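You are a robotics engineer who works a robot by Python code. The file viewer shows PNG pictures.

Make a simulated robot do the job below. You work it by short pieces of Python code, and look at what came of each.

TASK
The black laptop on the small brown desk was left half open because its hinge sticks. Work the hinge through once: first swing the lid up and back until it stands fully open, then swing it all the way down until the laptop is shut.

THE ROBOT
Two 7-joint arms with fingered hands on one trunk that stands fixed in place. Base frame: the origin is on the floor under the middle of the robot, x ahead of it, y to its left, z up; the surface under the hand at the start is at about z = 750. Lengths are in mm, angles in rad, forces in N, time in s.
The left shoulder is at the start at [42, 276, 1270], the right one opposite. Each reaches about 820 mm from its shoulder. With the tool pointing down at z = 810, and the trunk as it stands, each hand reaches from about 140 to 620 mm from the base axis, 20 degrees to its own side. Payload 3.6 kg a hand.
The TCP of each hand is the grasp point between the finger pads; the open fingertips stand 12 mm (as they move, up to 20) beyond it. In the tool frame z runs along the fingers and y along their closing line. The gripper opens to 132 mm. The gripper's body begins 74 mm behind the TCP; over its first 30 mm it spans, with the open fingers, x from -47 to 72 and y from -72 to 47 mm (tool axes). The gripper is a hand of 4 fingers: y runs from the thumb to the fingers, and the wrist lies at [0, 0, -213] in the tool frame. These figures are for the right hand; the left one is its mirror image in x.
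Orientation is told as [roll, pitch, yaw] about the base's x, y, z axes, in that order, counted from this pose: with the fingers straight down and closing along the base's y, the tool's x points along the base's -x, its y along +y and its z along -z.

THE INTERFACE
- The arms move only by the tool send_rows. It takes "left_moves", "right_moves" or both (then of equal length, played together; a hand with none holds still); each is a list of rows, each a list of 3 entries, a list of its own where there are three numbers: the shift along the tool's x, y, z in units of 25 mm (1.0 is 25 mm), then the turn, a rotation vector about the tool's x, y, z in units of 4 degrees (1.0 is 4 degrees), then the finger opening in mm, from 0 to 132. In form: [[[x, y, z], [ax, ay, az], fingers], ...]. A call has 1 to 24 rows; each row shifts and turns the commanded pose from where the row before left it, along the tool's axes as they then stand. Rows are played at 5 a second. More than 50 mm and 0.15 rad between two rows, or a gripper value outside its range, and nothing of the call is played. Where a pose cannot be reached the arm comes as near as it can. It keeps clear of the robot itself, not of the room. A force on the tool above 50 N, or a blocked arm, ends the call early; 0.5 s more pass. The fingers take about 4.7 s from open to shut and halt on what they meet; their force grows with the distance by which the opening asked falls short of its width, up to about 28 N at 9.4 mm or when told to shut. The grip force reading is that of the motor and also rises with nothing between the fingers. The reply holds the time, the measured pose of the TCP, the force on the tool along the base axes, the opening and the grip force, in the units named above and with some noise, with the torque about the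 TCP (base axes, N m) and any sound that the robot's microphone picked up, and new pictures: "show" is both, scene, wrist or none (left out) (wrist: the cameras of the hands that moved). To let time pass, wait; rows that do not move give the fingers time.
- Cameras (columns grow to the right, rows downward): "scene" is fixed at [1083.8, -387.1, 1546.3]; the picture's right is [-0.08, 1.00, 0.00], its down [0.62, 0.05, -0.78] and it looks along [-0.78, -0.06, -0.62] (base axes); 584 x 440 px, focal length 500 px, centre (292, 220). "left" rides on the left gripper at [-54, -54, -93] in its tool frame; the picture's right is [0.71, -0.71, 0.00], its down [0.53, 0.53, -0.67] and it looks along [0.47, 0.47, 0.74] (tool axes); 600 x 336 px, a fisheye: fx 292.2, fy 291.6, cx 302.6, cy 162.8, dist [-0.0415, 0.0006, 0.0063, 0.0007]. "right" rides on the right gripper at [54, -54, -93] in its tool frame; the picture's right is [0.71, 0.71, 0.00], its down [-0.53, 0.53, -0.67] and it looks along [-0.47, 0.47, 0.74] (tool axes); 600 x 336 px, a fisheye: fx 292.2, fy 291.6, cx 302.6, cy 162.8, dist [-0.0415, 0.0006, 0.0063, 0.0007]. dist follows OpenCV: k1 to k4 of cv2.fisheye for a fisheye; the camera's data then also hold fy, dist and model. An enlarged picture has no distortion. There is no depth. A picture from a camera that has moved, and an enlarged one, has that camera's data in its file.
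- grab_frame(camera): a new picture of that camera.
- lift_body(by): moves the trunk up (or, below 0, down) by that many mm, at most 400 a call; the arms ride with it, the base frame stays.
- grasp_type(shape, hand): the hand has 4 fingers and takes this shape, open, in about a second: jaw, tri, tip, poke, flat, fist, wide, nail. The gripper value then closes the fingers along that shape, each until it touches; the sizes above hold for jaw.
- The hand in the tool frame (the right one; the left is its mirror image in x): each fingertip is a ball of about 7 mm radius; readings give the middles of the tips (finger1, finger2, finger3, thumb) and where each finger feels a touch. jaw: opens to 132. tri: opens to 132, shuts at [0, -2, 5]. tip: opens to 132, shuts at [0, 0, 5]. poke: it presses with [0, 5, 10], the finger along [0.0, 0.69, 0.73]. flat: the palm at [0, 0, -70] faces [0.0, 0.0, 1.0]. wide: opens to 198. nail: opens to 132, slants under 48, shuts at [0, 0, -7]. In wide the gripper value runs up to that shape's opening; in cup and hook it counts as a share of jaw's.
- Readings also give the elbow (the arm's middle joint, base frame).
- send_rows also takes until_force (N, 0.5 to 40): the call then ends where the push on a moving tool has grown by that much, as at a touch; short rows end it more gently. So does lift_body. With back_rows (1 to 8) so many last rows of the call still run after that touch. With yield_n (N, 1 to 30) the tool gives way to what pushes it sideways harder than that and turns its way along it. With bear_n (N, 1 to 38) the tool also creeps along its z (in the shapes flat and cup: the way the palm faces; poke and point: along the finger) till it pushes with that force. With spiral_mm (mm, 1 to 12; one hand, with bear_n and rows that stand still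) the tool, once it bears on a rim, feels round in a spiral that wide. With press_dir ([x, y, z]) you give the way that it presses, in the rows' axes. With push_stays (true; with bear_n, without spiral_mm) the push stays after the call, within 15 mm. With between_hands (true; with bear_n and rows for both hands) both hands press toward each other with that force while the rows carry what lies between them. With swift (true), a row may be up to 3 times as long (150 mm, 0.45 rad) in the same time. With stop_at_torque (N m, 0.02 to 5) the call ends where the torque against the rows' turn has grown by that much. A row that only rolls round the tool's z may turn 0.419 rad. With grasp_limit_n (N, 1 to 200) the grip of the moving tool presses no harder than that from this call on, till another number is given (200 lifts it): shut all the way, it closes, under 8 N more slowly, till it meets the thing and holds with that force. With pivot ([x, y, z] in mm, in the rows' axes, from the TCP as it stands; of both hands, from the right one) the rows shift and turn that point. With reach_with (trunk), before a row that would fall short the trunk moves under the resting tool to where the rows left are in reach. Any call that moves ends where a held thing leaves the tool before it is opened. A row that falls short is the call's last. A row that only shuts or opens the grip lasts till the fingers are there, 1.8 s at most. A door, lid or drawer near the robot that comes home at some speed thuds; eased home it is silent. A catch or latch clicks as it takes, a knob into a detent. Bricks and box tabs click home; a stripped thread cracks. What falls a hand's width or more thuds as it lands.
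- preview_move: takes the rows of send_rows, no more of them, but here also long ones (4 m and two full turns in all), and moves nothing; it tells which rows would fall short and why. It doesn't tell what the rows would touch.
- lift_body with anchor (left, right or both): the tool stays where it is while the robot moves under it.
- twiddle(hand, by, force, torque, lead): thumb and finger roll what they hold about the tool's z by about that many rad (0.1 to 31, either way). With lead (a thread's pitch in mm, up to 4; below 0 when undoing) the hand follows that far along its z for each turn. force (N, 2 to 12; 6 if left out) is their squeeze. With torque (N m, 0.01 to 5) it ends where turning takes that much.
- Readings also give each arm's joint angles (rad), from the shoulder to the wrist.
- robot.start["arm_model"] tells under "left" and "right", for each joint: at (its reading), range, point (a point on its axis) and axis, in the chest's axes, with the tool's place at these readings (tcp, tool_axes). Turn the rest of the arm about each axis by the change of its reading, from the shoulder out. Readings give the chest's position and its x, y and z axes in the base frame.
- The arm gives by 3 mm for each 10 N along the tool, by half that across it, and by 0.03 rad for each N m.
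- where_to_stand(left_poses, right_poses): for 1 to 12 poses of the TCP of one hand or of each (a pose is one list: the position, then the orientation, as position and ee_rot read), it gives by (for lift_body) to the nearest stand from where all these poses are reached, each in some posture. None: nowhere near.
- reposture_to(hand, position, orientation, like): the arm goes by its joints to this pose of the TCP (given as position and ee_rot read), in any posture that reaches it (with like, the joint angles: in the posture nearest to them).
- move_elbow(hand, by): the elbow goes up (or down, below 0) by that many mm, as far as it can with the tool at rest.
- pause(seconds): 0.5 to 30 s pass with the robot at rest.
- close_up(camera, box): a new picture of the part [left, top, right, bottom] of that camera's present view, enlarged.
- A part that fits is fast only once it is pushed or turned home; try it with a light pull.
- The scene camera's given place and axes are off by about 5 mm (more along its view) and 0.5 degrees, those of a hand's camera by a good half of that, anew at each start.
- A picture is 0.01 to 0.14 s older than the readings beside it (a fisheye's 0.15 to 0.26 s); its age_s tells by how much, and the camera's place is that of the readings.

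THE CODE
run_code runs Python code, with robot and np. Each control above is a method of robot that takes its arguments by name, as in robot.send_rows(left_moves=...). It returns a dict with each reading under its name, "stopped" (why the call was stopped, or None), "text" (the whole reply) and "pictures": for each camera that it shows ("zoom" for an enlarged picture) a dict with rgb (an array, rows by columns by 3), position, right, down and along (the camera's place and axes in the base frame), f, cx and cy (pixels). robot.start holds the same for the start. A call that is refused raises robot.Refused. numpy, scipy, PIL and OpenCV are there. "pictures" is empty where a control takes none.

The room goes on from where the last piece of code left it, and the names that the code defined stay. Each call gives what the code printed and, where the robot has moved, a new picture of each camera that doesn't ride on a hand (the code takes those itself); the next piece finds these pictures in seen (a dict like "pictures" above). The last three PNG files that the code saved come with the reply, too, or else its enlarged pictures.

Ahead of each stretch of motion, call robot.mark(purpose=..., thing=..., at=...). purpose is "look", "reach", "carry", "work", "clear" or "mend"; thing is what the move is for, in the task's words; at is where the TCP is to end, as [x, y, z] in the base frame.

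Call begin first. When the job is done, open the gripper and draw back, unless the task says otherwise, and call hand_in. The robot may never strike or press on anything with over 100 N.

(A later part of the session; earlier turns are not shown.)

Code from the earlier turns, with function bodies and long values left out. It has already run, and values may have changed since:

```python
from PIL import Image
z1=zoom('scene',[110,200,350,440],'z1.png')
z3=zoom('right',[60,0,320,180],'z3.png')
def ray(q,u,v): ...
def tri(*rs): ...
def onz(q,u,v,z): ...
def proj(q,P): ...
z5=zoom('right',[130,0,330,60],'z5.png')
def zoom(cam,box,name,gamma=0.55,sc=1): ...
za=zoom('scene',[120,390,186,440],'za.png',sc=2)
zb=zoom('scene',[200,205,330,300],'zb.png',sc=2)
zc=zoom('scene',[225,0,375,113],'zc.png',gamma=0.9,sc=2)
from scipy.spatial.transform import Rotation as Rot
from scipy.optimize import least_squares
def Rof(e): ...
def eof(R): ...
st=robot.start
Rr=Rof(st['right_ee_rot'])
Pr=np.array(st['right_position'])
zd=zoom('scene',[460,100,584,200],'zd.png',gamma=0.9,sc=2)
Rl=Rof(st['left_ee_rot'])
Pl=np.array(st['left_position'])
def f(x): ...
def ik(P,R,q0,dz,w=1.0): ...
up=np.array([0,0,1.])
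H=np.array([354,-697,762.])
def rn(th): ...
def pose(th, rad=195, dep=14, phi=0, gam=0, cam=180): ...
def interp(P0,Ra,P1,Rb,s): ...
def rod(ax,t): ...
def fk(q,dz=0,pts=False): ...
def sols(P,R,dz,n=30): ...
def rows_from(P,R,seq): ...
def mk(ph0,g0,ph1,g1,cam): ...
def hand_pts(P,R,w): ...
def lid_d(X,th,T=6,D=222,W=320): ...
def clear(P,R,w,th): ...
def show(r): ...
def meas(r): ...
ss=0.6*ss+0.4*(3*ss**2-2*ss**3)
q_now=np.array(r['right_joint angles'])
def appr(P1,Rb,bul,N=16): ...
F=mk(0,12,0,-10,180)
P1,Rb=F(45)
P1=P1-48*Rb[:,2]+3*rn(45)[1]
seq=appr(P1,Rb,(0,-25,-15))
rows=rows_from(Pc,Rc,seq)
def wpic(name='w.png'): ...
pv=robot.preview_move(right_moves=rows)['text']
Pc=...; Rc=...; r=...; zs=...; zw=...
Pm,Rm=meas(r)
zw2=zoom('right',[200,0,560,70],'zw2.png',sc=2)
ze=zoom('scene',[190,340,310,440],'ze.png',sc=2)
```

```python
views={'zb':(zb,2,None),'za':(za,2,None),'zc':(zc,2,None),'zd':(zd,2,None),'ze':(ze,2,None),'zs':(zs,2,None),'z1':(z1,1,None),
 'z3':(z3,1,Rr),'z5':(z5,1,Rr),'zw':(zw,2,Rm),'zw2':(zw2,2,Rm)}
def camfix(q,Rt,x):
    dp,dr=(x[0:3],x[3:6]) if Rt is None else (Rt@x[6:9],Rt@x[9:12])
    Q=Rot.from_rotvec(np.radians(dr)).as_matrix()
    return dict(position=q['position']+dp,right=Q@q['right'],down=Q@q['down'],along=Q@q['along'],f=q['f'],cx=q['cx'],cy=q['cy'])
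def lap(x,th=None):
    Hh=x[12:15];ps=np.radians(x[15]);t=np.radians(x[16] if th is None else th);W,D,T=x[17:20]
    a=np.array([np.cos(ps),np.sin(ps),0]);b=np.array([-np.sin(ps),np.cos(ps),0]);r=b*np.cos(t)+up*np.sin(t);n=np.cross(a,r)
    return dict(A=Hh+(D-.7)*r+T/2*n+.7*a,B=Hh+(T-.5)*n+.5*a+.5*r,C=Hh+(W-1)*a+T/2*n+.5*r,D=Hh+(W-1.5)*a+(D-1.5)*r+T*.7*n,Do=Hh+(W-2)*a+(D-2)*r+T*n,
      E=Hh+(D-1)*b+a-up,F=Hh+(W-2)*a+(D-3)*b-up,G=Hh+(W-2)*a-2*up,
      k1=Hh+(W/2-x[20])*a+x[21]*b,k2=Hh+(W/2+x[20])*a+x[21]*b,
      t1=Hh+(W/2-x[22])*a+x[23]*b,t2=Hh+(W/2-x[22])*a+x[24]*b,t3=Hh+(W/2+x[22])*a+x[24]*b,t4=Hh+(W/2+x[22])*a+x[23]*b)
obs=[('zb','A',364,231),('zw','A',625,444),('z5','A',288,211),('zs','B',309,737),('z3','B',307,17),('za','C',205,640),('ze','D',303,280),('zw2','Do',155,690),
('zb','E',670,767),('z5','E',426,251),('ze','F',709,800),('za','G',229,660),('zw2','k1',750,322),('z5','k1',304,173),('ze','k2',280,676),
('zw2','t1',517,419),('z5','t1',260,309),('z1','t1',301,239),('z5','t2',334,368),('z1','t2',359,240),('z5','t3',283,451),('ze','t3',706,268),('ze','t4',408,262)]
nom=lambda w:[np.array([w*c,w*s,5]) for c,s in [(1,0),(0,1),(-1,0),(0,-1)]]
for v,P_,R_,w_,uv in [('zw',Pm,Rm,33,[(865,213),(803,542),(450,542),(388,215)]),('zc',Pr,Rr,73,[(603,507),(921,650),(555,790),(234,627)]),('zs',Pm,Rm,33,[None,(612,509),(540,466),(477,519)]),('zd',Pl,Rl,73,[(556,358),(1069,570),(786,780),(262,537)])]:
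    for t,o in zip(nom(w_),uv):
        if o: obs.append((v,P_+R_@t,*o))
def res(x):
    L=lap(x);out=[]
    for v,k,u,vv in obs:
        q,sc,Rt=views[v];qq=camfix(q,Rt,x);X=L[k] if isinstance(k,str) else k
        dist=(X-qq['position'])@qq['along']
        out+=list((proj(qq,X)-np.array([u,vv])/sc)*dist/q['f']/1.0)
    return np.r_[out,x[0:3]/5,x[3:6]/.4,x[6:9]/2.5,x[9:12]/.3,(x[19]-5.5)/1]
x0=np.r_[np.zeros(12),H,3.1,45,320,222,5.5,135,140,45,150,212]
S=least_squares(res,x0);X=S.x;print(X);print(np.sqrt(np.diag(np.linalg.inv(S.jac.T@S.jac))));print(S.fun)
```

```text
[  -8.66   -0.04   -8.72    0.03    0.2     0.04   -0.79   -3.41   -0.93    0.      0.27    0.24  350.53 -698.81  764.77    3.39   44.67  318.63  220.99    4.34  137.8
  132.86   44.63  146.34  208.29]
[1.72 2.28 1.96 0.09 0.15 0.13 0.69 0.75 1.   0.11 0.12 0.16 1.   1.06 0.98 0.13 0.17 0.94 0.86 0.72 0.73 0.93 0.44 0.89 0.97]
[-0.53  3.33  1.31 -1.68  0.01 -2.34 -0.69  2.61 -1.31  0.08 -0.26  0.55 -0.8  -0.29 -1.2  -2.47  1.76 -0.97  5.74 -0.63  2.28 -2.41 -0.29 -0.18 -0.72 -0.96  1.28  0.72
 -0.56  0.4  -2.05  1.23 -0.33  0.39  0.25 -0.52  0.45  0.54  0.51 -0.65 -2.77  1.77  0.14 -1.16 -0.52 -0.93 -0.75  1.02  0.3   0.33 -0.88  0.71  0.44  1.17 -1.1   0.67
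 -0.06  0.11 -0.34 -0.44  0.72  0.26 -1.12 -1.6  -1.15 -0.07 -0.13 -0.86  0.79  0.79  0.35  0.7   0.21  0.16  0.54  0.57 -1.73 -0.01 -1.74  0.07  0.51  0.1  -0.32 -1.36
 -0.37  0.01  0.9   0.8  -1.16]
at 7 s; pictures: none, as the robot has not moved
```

```python
obs=[o for o in obs if not(o[0]=='z5' and isinstance(o[1],str) and o[1]=='E')]
S=least_squares(res,X,loss='soft_l1');X=S.x;print(X)
H=X[12:15].copy();psi=np.radians(X[15]);TH0=X[16];T=X[19]
a=np.array([np.cos(psi),np.sin(psi),0]);b=np.array([-np.sin(psi),np.cos(psi),0])
def G(th,**k):
    P_,R_=F(th,rad=198,dep=12,**k);return P_+T/2*rn(th)[1],R_
Pg,Rg=G(TH0)
robot.mark(purpose='reach',thing='laptop lid',at=Pg.round().tolist())
def go(seq,**kw):
    global Pc,Rc,r
    r=robot.send_rows(right_moves=rows_from(Pc,Rc,seq),**kw)
    if r['stopped'] is None: Pc,Rc=seq[-1][0],seq[-1][1]
    else: Pc,Rc=meas(r)
    return r
seq=[(*interp(Pc,Rc,Pg,Rg,s),g) for s,g in zip([.12,.32,.55,.76,.92,1,1,1,1,1],[49,44,39,34,29,24,19,15,15,15])]
go(seq);show(r);print(Pg)
w=wpic();zs1=zoom('scene',[110,160,350,440],'zs.png',sc=2)
```

```text
[  -8.7     0.07   -7.87    0.      0.15    0.03   -1.26   -2.85   -0.25    0.12    0.07    0.18  351.59 -698.04  765.25    3.34   44.92  318.47  222.6     4.77  137.34
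  132.42   44.41  145.65  207.22]
stopped None
clock 9.5
right_position [354.4, -560.0, 904.5]
right_ee_rot [0.099, -1.428, 0.097]
right_force [0.7, 1.0, 0.9]
right_ft_torque [0.03, -0.23, -0.23]
right_gripper_width 24.2
right_finger_force 27.4
right_fingertips [[9.3, -0.3, 1.0], [-0.1, 8.5, 1.1], [-11.8, 0.1, 2.3], [-0.1, -9.6, 1.2]]
right_joint angles [1.239, 2.053, -2.306, 1.99, 1.377, 0.963, -1.475]
right_elbow [18.2, -580.1, 1188.1]
chest position [12.0, 0.6, 1093.7]
+ left_mean force [-0.05, 0.05, 0.39]
+ right_mean force [0.93, 0.23, 1.32]
+ right_touch [[7.4, -1.4, -0.5], [-1.4, 6.7, 0.3], [-9.7, 4.2, 7.4], [3.5, -8.3, 4.8]]
+ right joints allow a turn about the tool's z of [4.363, -1.571]
[ 355.5  -559.05  906.74]
at 10 s; pictures: scene, w.png, zs.png
```

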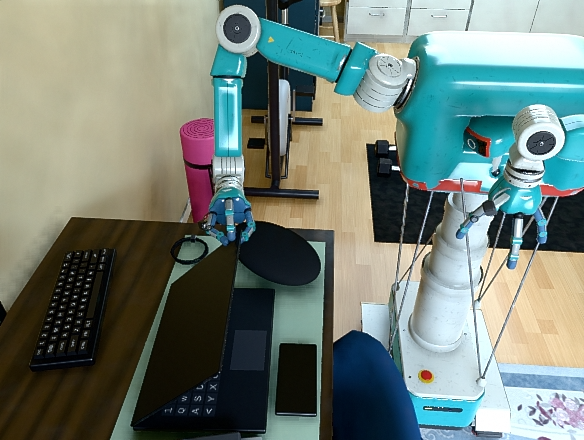

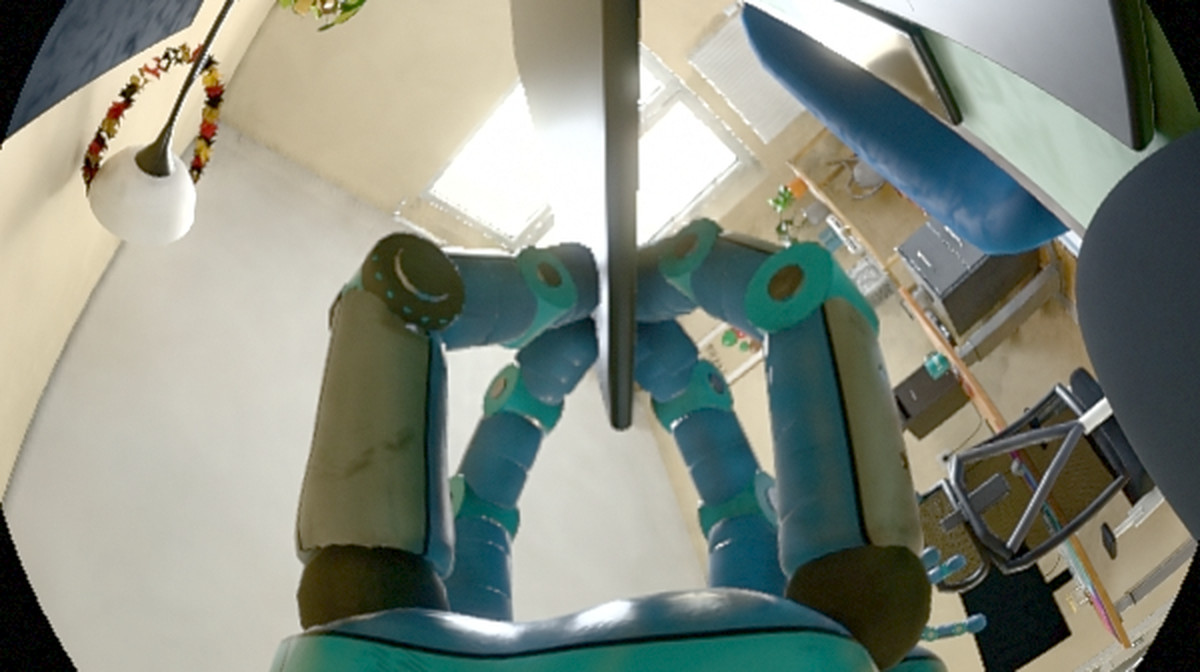

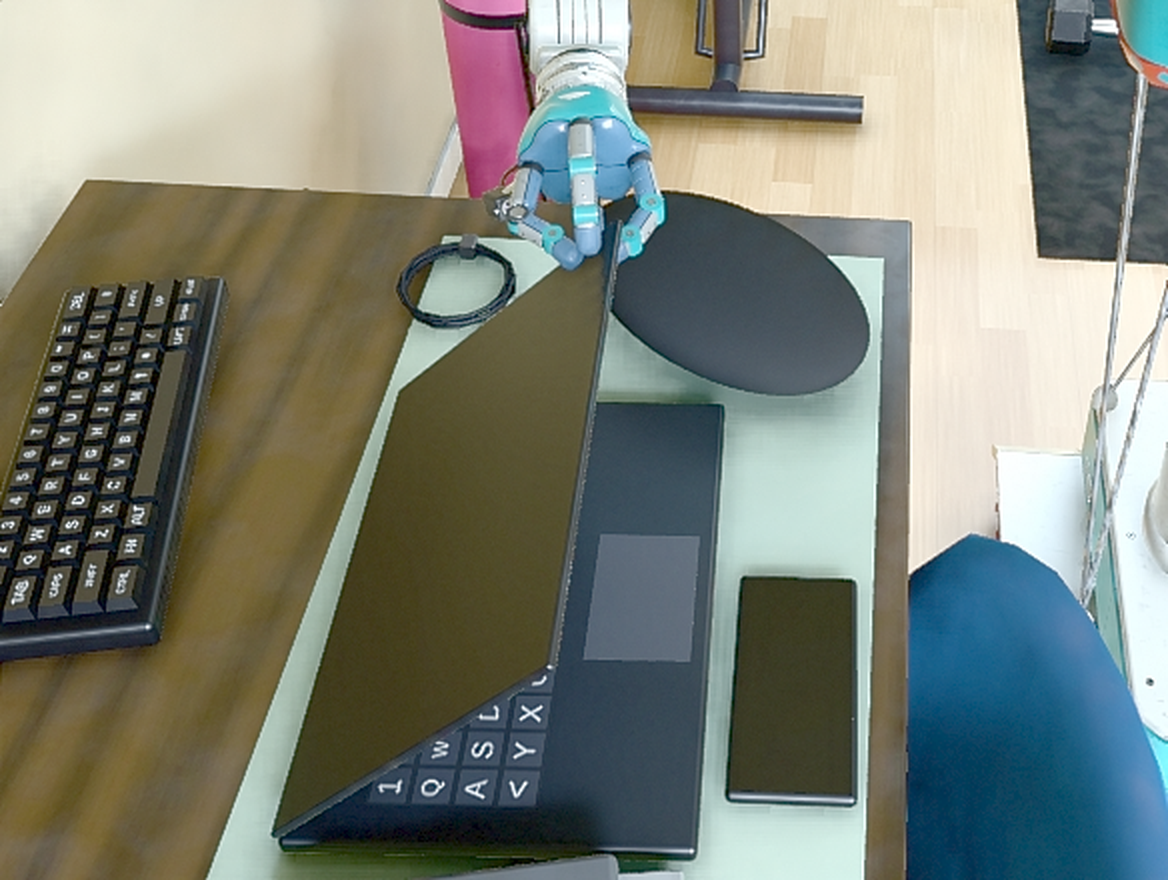

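```python
def rep(th):
    rr,n=rn(th);f=np.array(r.get('right_mean force',r['right_force']));Pm,Rm=meas(r);d=Pm-H
    print('stop',r['stopped'],'t',r['clock'],'th %.1f rad %.1f dep %.1f'%(np.degrees(np.arctan2(d@up,d@b)-T/2/198),np.hypot(d@up,d@b),d@a),'F a,r,n',np.array([f@a,f@rr,f@n]),'tq',r['right_ft_torque'],'w',r['right_gripper_width'],r['right_finger_force'])
    print('  tips',r['right_fingertips'],'q',r['right_joint angles'])
    for k in r:
        if k not in st and 'allow' not in k and 'left' not in k: print('  +',k,r[k])
    return np.degrees(np.arctan2(d@up,d@b)-T/2/198)
robot.mark(purpose='work',thing='laptop lid',at=G(125)[0].round().tolist())
go([(*G(th),15) for th in [45.5,46.7,48.5,50.5,52.5,54.5,56,57]],grasp_limit_n=10);rep(57)
zs1=zoom('scene',[110,160,350,440],'zs.png',sc=2)
ze1=zoom('scene',[190,340,310,440],'ze.png',sc=2)
```

```text
stop None t 11.6 th 56.1 rad 196.4 dep 10.3 F a,r,n [-0.92  1.8  -2.59] tq [0.04, -0.06, -0.06] w 22.9 10.5
  tips [[10.0, 0.2, 1.1], [-0.6, 10.0, 0.3], [-11.8, 0.1, 2.3], [0.9, -11.0, 1.0]] q [1.114, 2.075, -2.162, 1.906, 1.326, 1.026, -1.138]
  + right_touch [[7.0, -3.5, 1.3], [-2.7, 7.6, 1.0], [-8.3, 3.6, 7.6], [3.5, -8.3, 1.9]]
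at 12 s; pictures: scene, zs.png, ze.png
```

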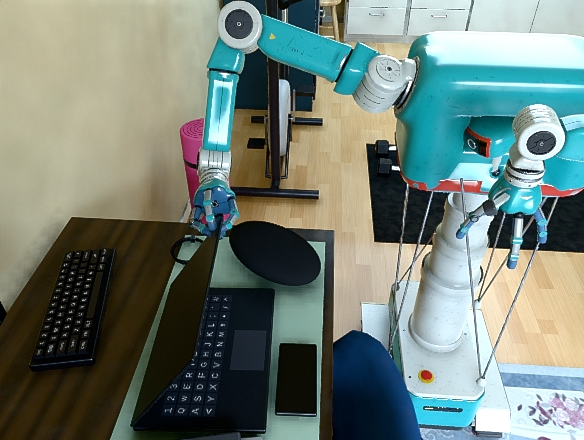

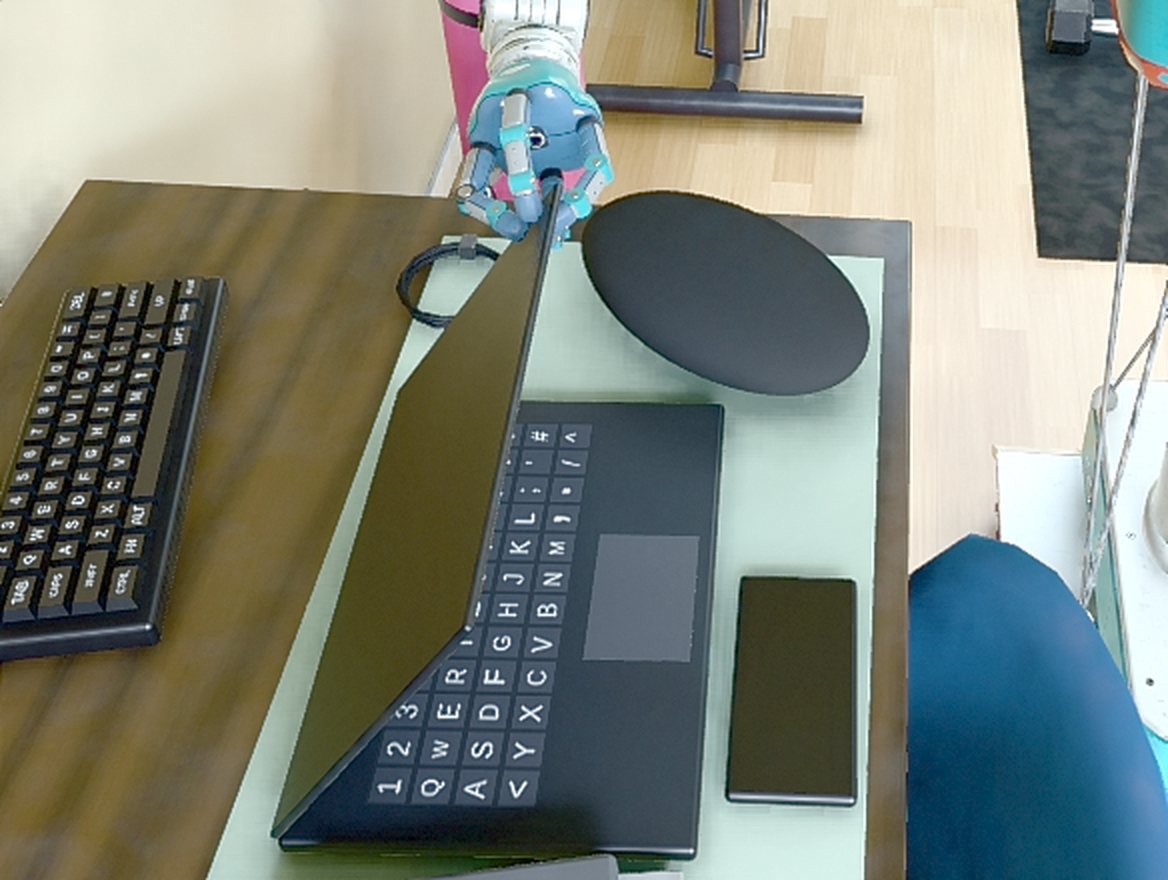

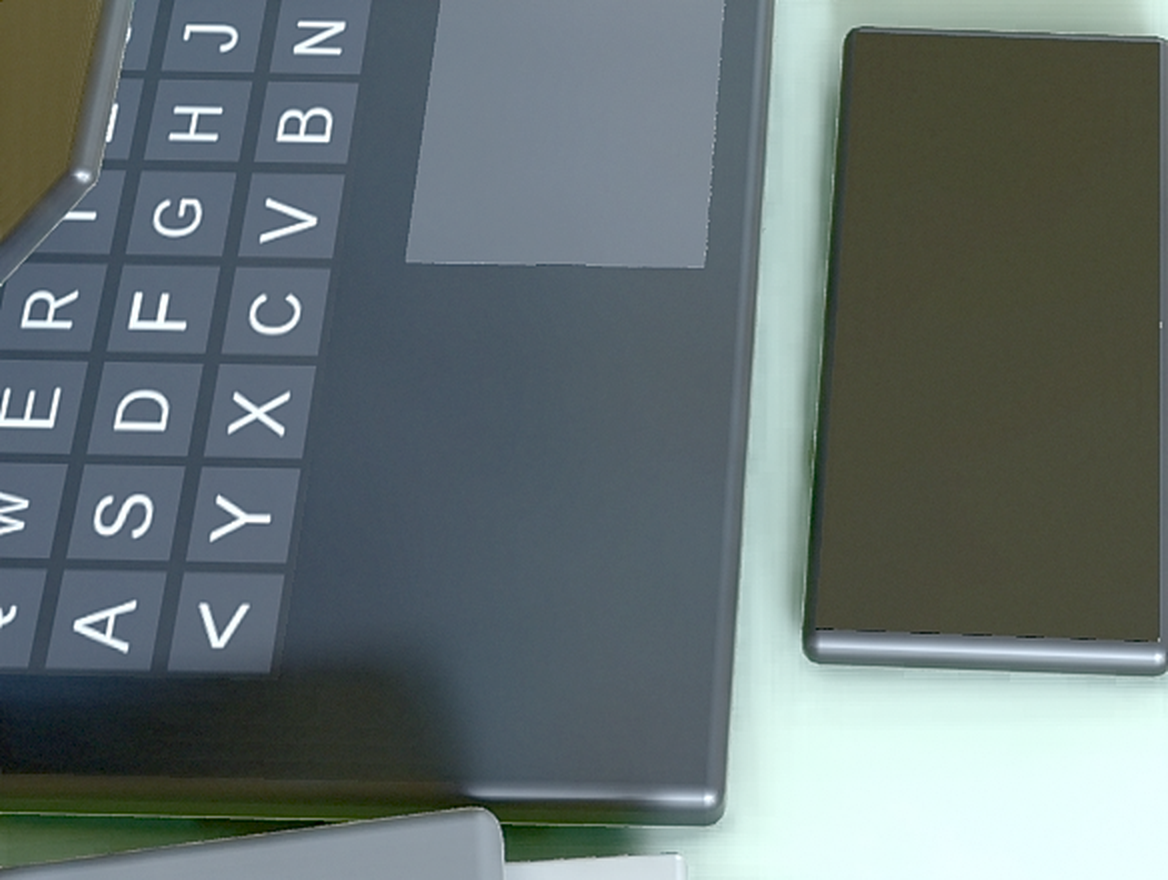

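```python
ths=[58,59.8]+list(np.linspace(62,101,18))+[102.8,104]
go([(*G(th),15) for th in ths]);rep(104)
zs1=zoom('scene',[20,120,340,440],'zs.png',sc=2)
ze1=zoom('scene',[190,340,310,440],'ze.png',sc=2)
w=wpic()
```

```text
stop None t 16.5 th 103.7 rad 195.8 dep 11.7 F a,r,n [-0.18  1.94 -2.56] tq [0.02, 0.06, 0.07] w 24.0 9.9
  tips [[10.0, 0.2, 1.1], [-0.1, 10.0, 0.2], [-11.8, 0.1, 2.3], [0.9, -11.0, 1.0]] q [1.004, 1.909, -2.155, 1.367, 1.459, 1.218, 0.014]
  + right_touch [[6.9, -4.4, 4.7], [-3.9, 6.1, 3.0], [-9.2, 3.1, 2.3], [3.9, -8.6, 1.4]]
at 16 s; pictures: scene, zs.png, ze.png, w.png
```

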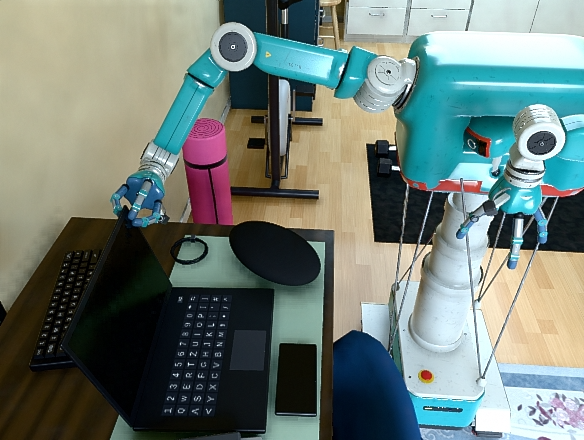

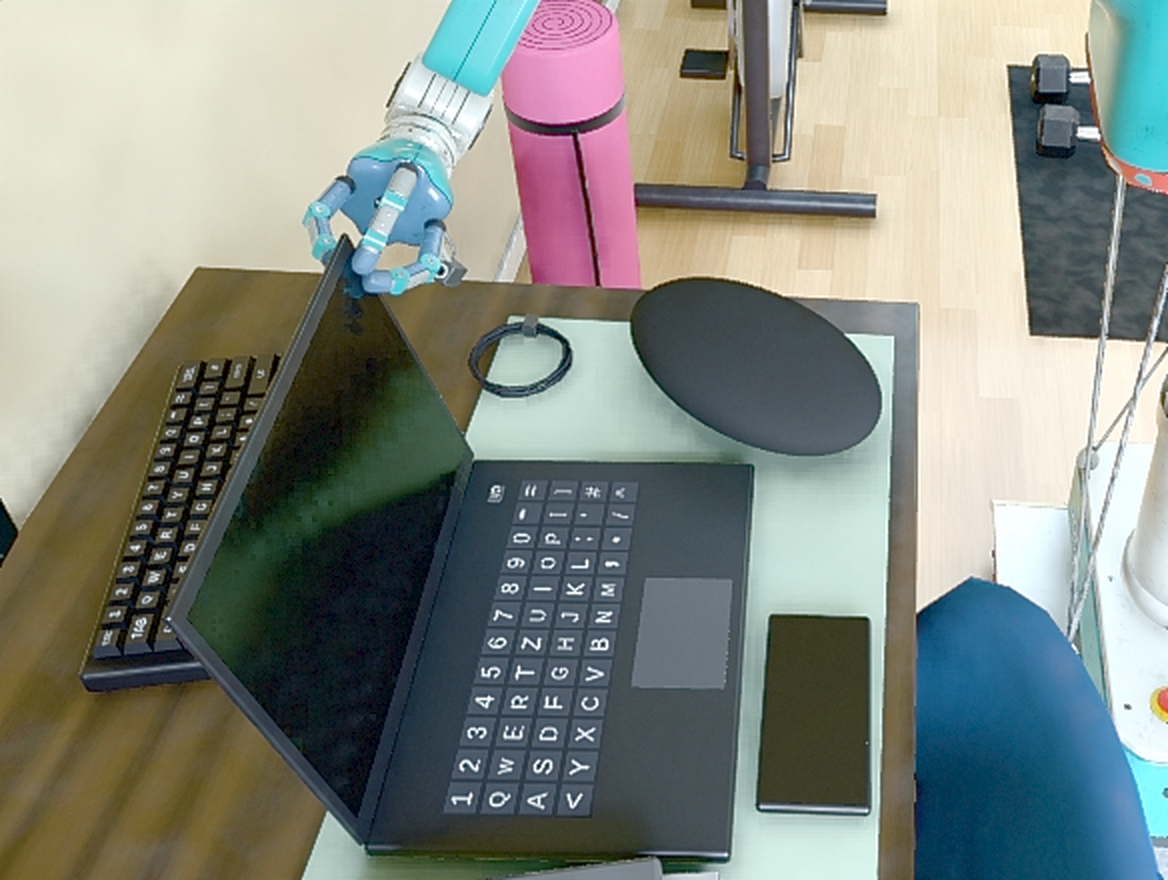

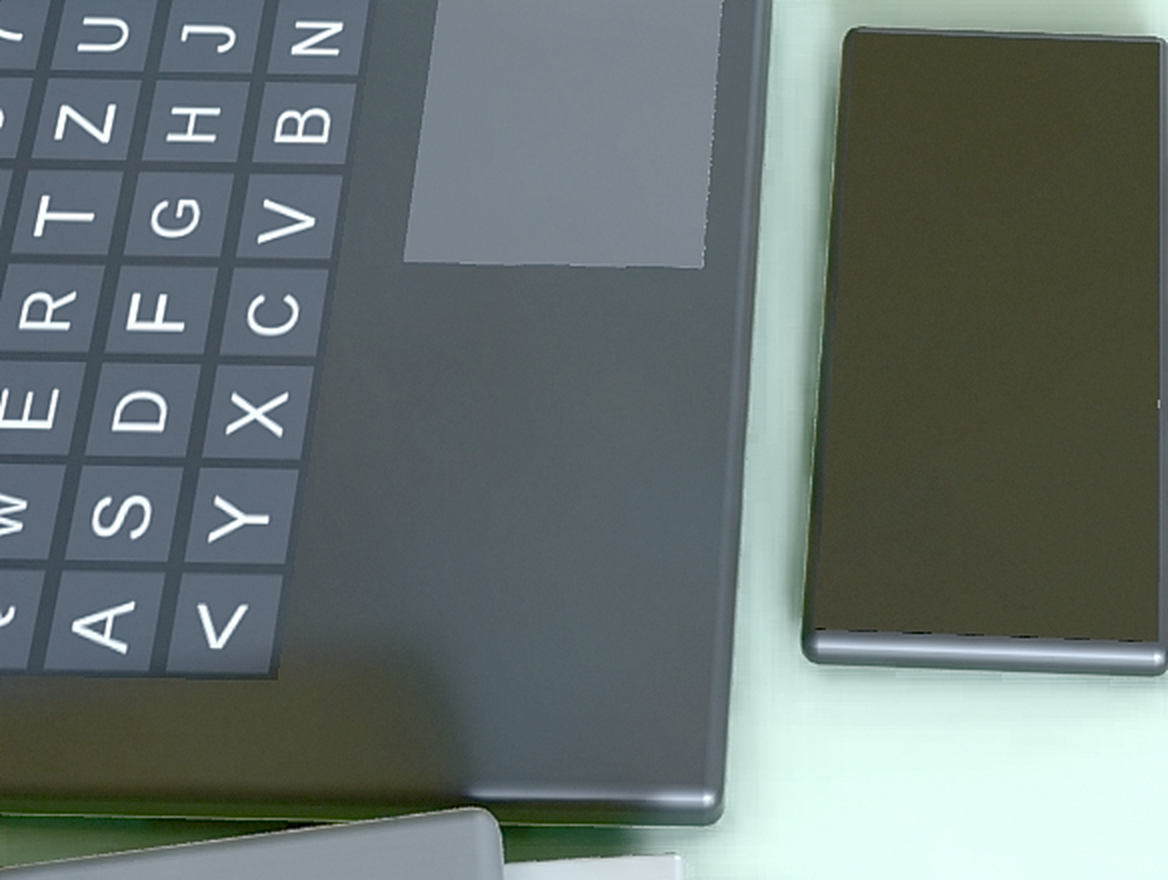

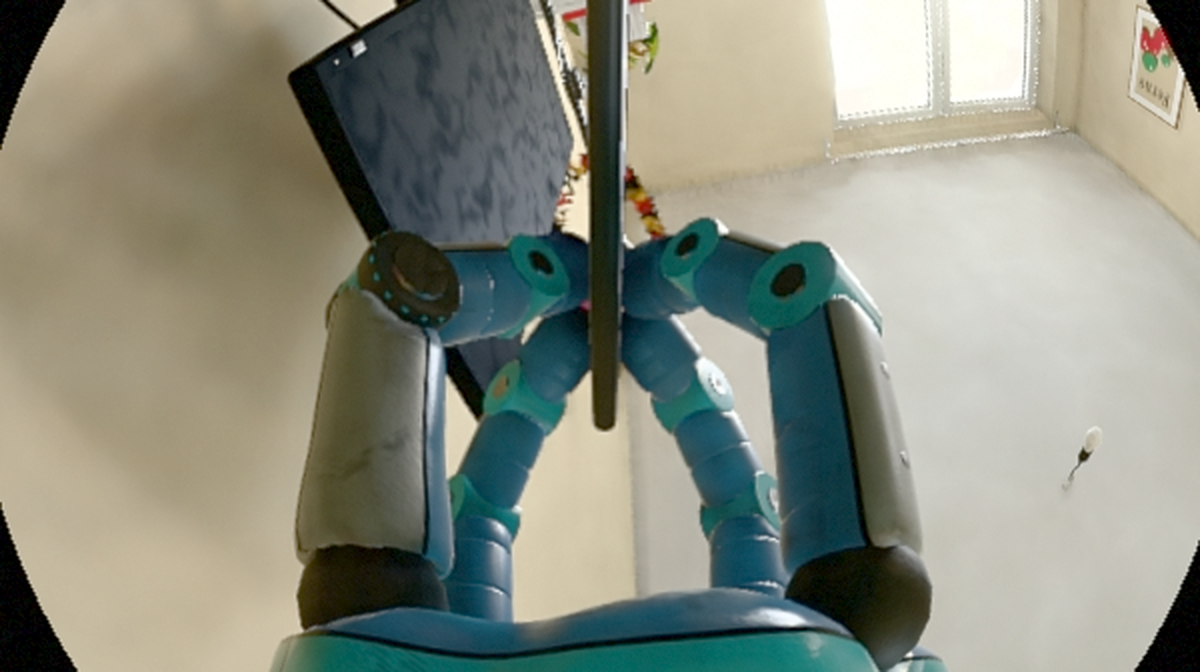

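```python
import cv2
def gray(q): return cv2.cvtColor((255*(q['rgb']/255.)**0.55).astype(np.uint8),cv2.COLOR_RGB2GRAY)
def baseshift():
    q=zoom('scene',[190,340,310,440],None);g0,g1=gray(ze),gray(q);out=[]
    for (l,t,rr,bb) in [(335,385,372,418),(90,235,145,335),(335,115,365,145)]:
        m=cv2.matchTemplate(g1,g0[t:bb,l:rr],cv2.TM_CCOEFF_NORMED);_,mx,_,loc=cv2.minMaxLoc(m);out.append((loc[0]-l,loc[1]-t,round(mx,2)))
    print('  base shift px (0.4 mm each)',out);return out
go([(*G(th),15) for th in np.linspace(104.9,117,14)],until_force=1.5);th=rep(117);baseshift()
print(r['text'][:400])
zs1=zoom('scene',[20,120,340,440],'zs.png',sc=2)
```

```text
stop stopped in row 9 (right hand): the force on the tool changed by as much as was asked; the commanded pose now lies on the row's line, as far along as the tool got t 18.8 th 110.9 rad 195.1 dep 9.2 F a,r,n [1.68 1.13 1.78] tq [0.08, 0.02, 0.03] w 23.9 10.1
  tips [[10.0, 0.2, 1.1], [-0.1, 8.6, 1.3], [-11.8, 0.1, 2.3], [0.1, -13.0, 2.3]] q [0.963, 1.855, -2.162, 1.258, 1.491, 1.23, 0.19]
  + right_touch [[7.8, -3.4, 5.0], [-4.0, 5.5, 4.7], [-8.9, 3.1, 1.6], [3.0, -9.6, 1.1]]
  + stopped in row 9 (right hand) the force on the tool changed by as much as was asked; the commanded pose now lies on the row's line, as far along as the tool got
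  base shift px (0.4 mm each) [(-1, 0, 0.99), (-1, 0, 0.98), (-2, 0, 0.94)]
clock: 18.8
left_position: [349.6, -56.8, 947.4]
left_ee_rot: [0.0, 0.001, -0.002]
left_force: [-0.3, -0.1, 0.4]
left_ft_torque: [-0.04, 0.0, 0.03]
left_gripper_width: 131.8
left_finger_force: 0.2
left_shape: jaw
left_fingertips: [[-73.6, 0.7, 4.5], [0.0, 73.0, 4.9], [73.7, -0.1, 5.1], [0.0, -73.0, 4.7]]
left_joint angles: [1.745, 0.305, -1.236, 1.66, -1.454, 1.595, 0.138]
left_elbow: [363.3, 230.
at 19 s; pictures: scene, zs.png
```

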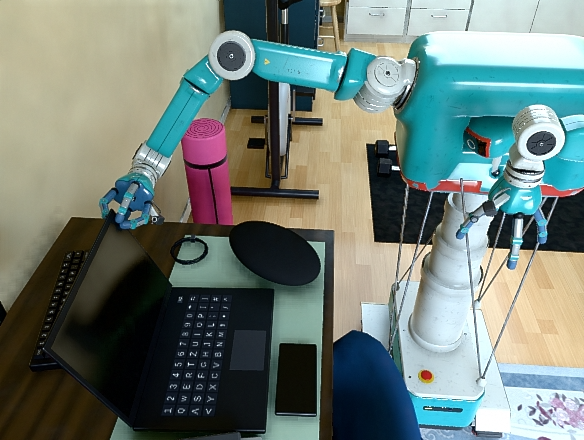

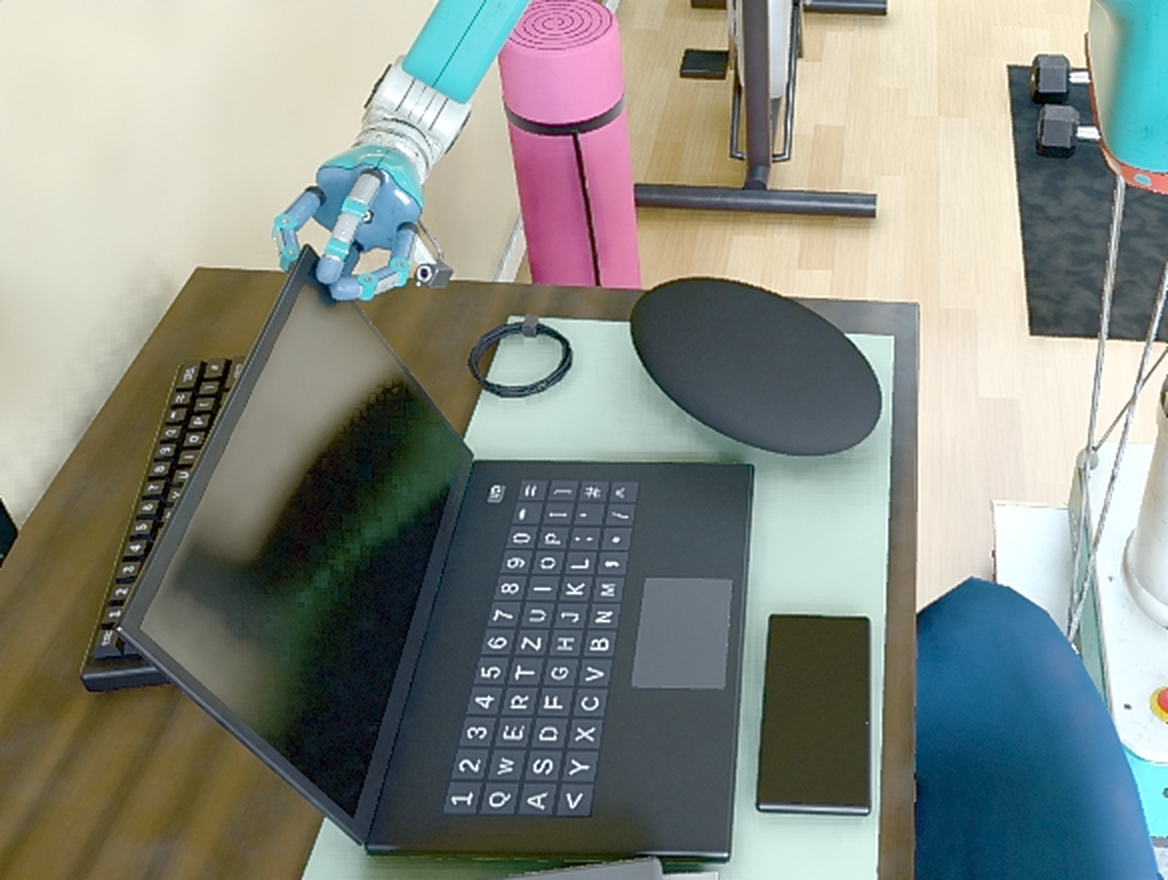

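```python
Pc,Rc=G(111.0)
go([(*G(th),15) for th in [111.8,112.6,113.4,114,114,114]]);th=rep(114);baseshift()
zs1=zoom('scene',[20,120,340,440],'zs.png',sc=2)
```

```text
stop None t 20.5 th 113.9 rad 196.1 dep 11.0 F a,r,n [-1.19  3.51 -1.64] tq [0.03, 0.01, 0.04] w 24.4 9.9
  tips [[10.0, 0.2, 1.1], [-0.3, 10.0, 0.6], [-11.8, 0.1, 2.3], [0.1, -13.0, 2.3]] q [0.946, 1.831, -2.164, 1.216, 1.503, 1.232, 0.274]
  + right_mean force [-1.19, 0.0, 3.87]
  + right_touch [[7.1, -4.4, 5.1], [-3.9, 7.8, 5.2], [-9.0, 3.1, 2.2], [2.7, -9.2, 0.9]]
  base shift px (0.4 mm each) [(-1, 0, 1.0), (-1, 0, 0.97), (-2, 0, 0.97)]
at 20 s; pictures: scene, zs.png
```

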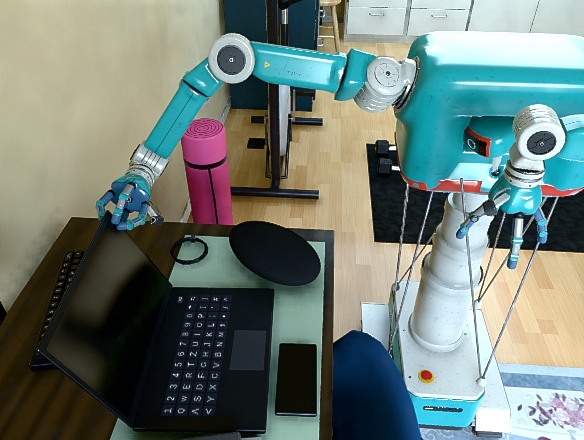

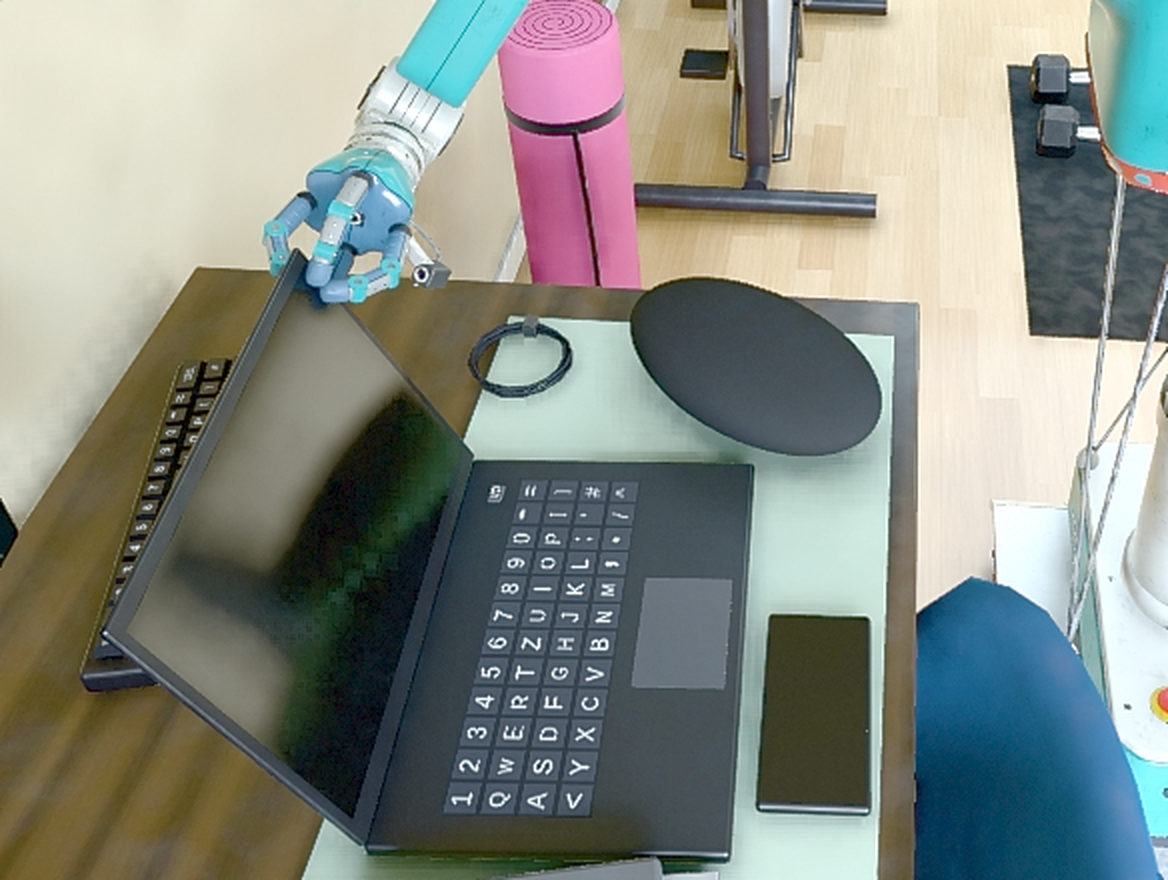

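```python
cur=114
for nxt in [121,126.5,131.5,136.5]:
    n=int(np.ceil((nxt-cur)/0.9))
    go([(*G(t),15) for t in np.linspace(cur,nxt,n+1)[1:]],until_force=3.5);th=rep(nxt);bs=baseshift()
    fn=np.array(r['right_force'])@rn(nxt)[1]
    cur=nxt if r['stopped'] is None else th+0.1
    if r['stopped'] or fn<-3 or max(abs(bs[0][1]),abs(bs[0][0]+1))>=2: break
print(cur)
zs1=zoom('scene',[0,120,320,440],'zs.png',sc=2)
ze1=zoom('scene',[190,340,310,440],'ze.png',sc=2)
w=wpic()
```

```text
stop stopped in row 3 (right hand): the force on the tool changed by as much as was asked; the commanded pose now lies on the row's line, as far along as the tool got t 21.6 th 114.1 rad 196.2 dep 11.3 F a,r,n [-0.85  2.24 -0.35] tq [-0.04, -0.03, 0.06] w 24.5 10.1
  tips [[10.0, 0.2, 1.1], [-0.3, 10.0, 0.6], [-11.8, 0.1, 2.3], [0.1, -13.0, 2.3]] q [0.939, 1.827, -2.161, 1.211, 1.51, 1.236, 0.3]
  + right_touch [[6.2, -3.4, 5.5], [-3.9, 7.2, 5.4], [-8.9, 2.6, 1.0], [2.5, -9.1, 1.3]]
  + stopped in row 3 (right hand) the force on the tool changed by as much as was asked; the commanded pose now lies on the row's line, as far along as the tool got
  base shift px (0.4 mm each) [(-1, 0, 1.0), (-1, 1, 0.97), (-2, 0, 0.95)]
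114.19520887653862
at 22 s; pictures: scene, zs.png, ze.png, w.png
```

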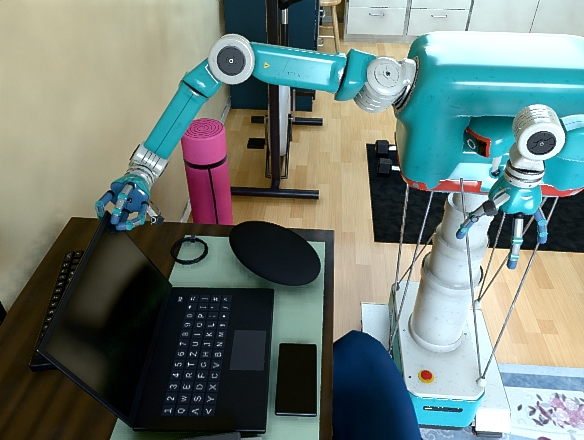

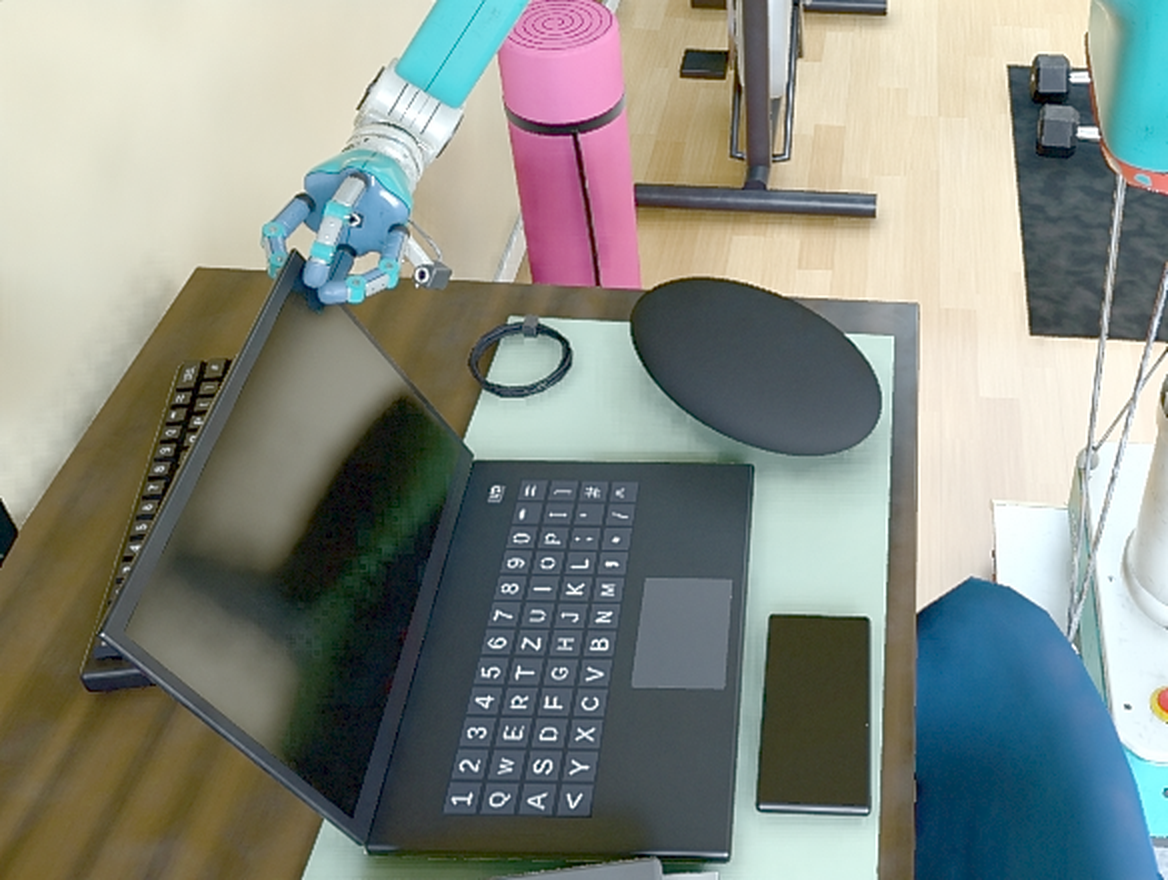

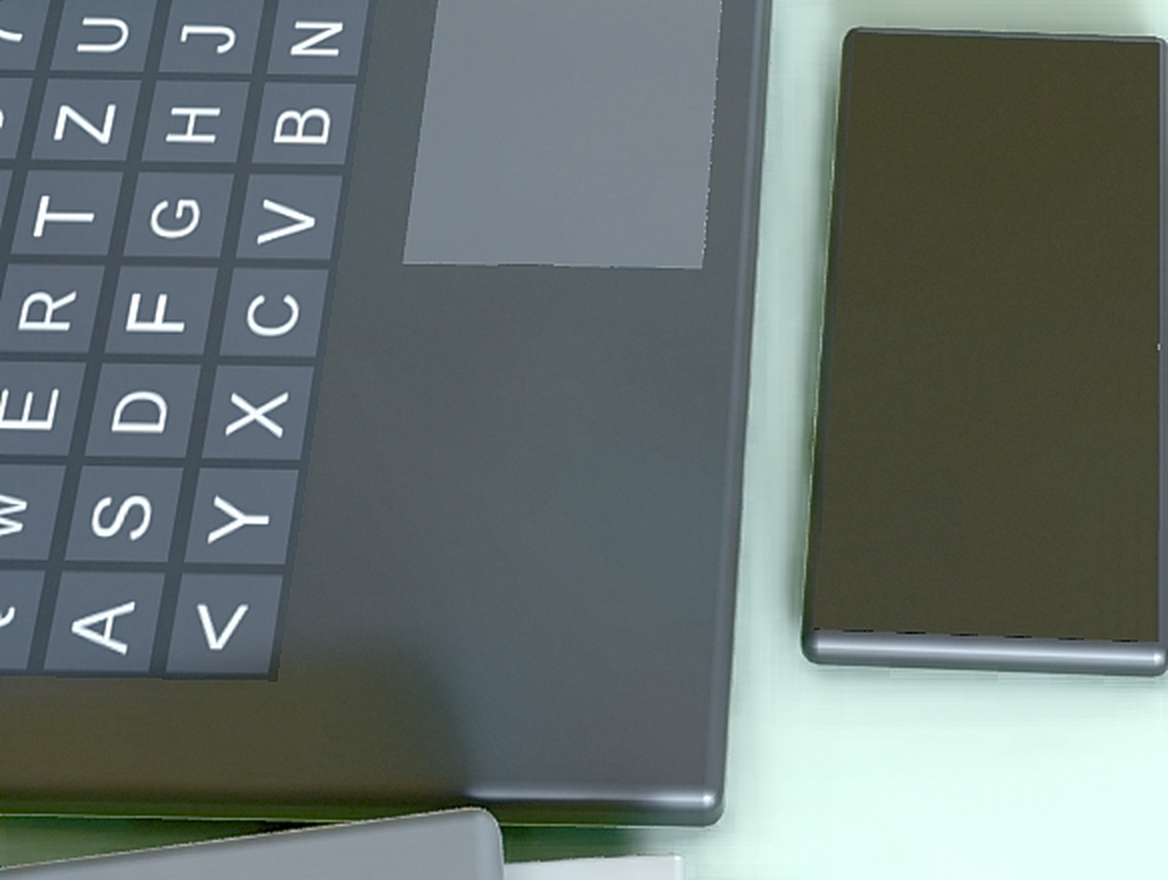

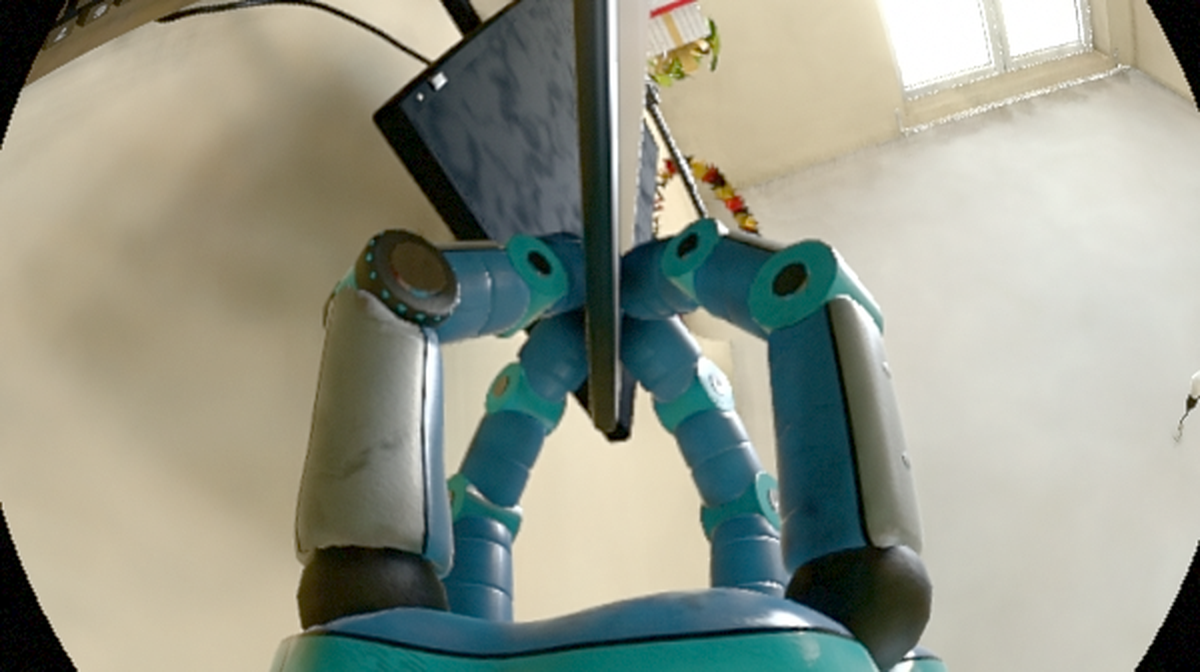

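```python
cur=114.4;Pc,Rc=G(cur)
for nxt in [118,122,126.5,131.5,136.5]:
    n=int(np.ceil((nxt-cur)/1.25))
    go([(*G(t),15) for t in np.linspace(cur,nxt,n+1)[1:]]);th=rep(nxt);bs=baseshift()
    fn=np.array(r['right_force'])@rn(nxt)[1]
    cur=nxt if r['stopped'] is None else th+0.1
    if r['stopped'] or fn<-3.3 or max(abs(bs[0][1]),abs(bs[0][0]+1))>=2: break
print(cur)
zs1=zoom('scene',[0,120,320,440],'zs.png',sc=2)
ze1=zoom('scene',[190,340,310,440],'ze.png',sc=2)
w=wpic()
```

```text
stop None t 22.7 th 117.1 rad 196.3 dep 11.4 F a,r,n [-1.89  2.54 -5.45] tq [-0.04, -0.04, 0.1] w 23.9 10.3
  tips [[9.1, 0.5, 0.6], [-0.3, 10.0, 0.6], [-11.8, 0.1, 2.3], [0.1, -13.0, 2.3]] q [0.916, 1.798, -2.162, 1.155, 1.524, 1.236, 0.398]
  + right_touch [[5.8, -3.9, 5.2], [-3.6, 7.0, 6.3], [-8.2, 2.1, 1.3], [3.2, -8.6, 1.1]]
  base shift px (0.4 mm each) [(-4, -15, 0.97), (-5, -8, 0.97), (-5, -16, 0.96)]
118
at 23 s; pictures: scene, zs.png, ze.png, w.png
```

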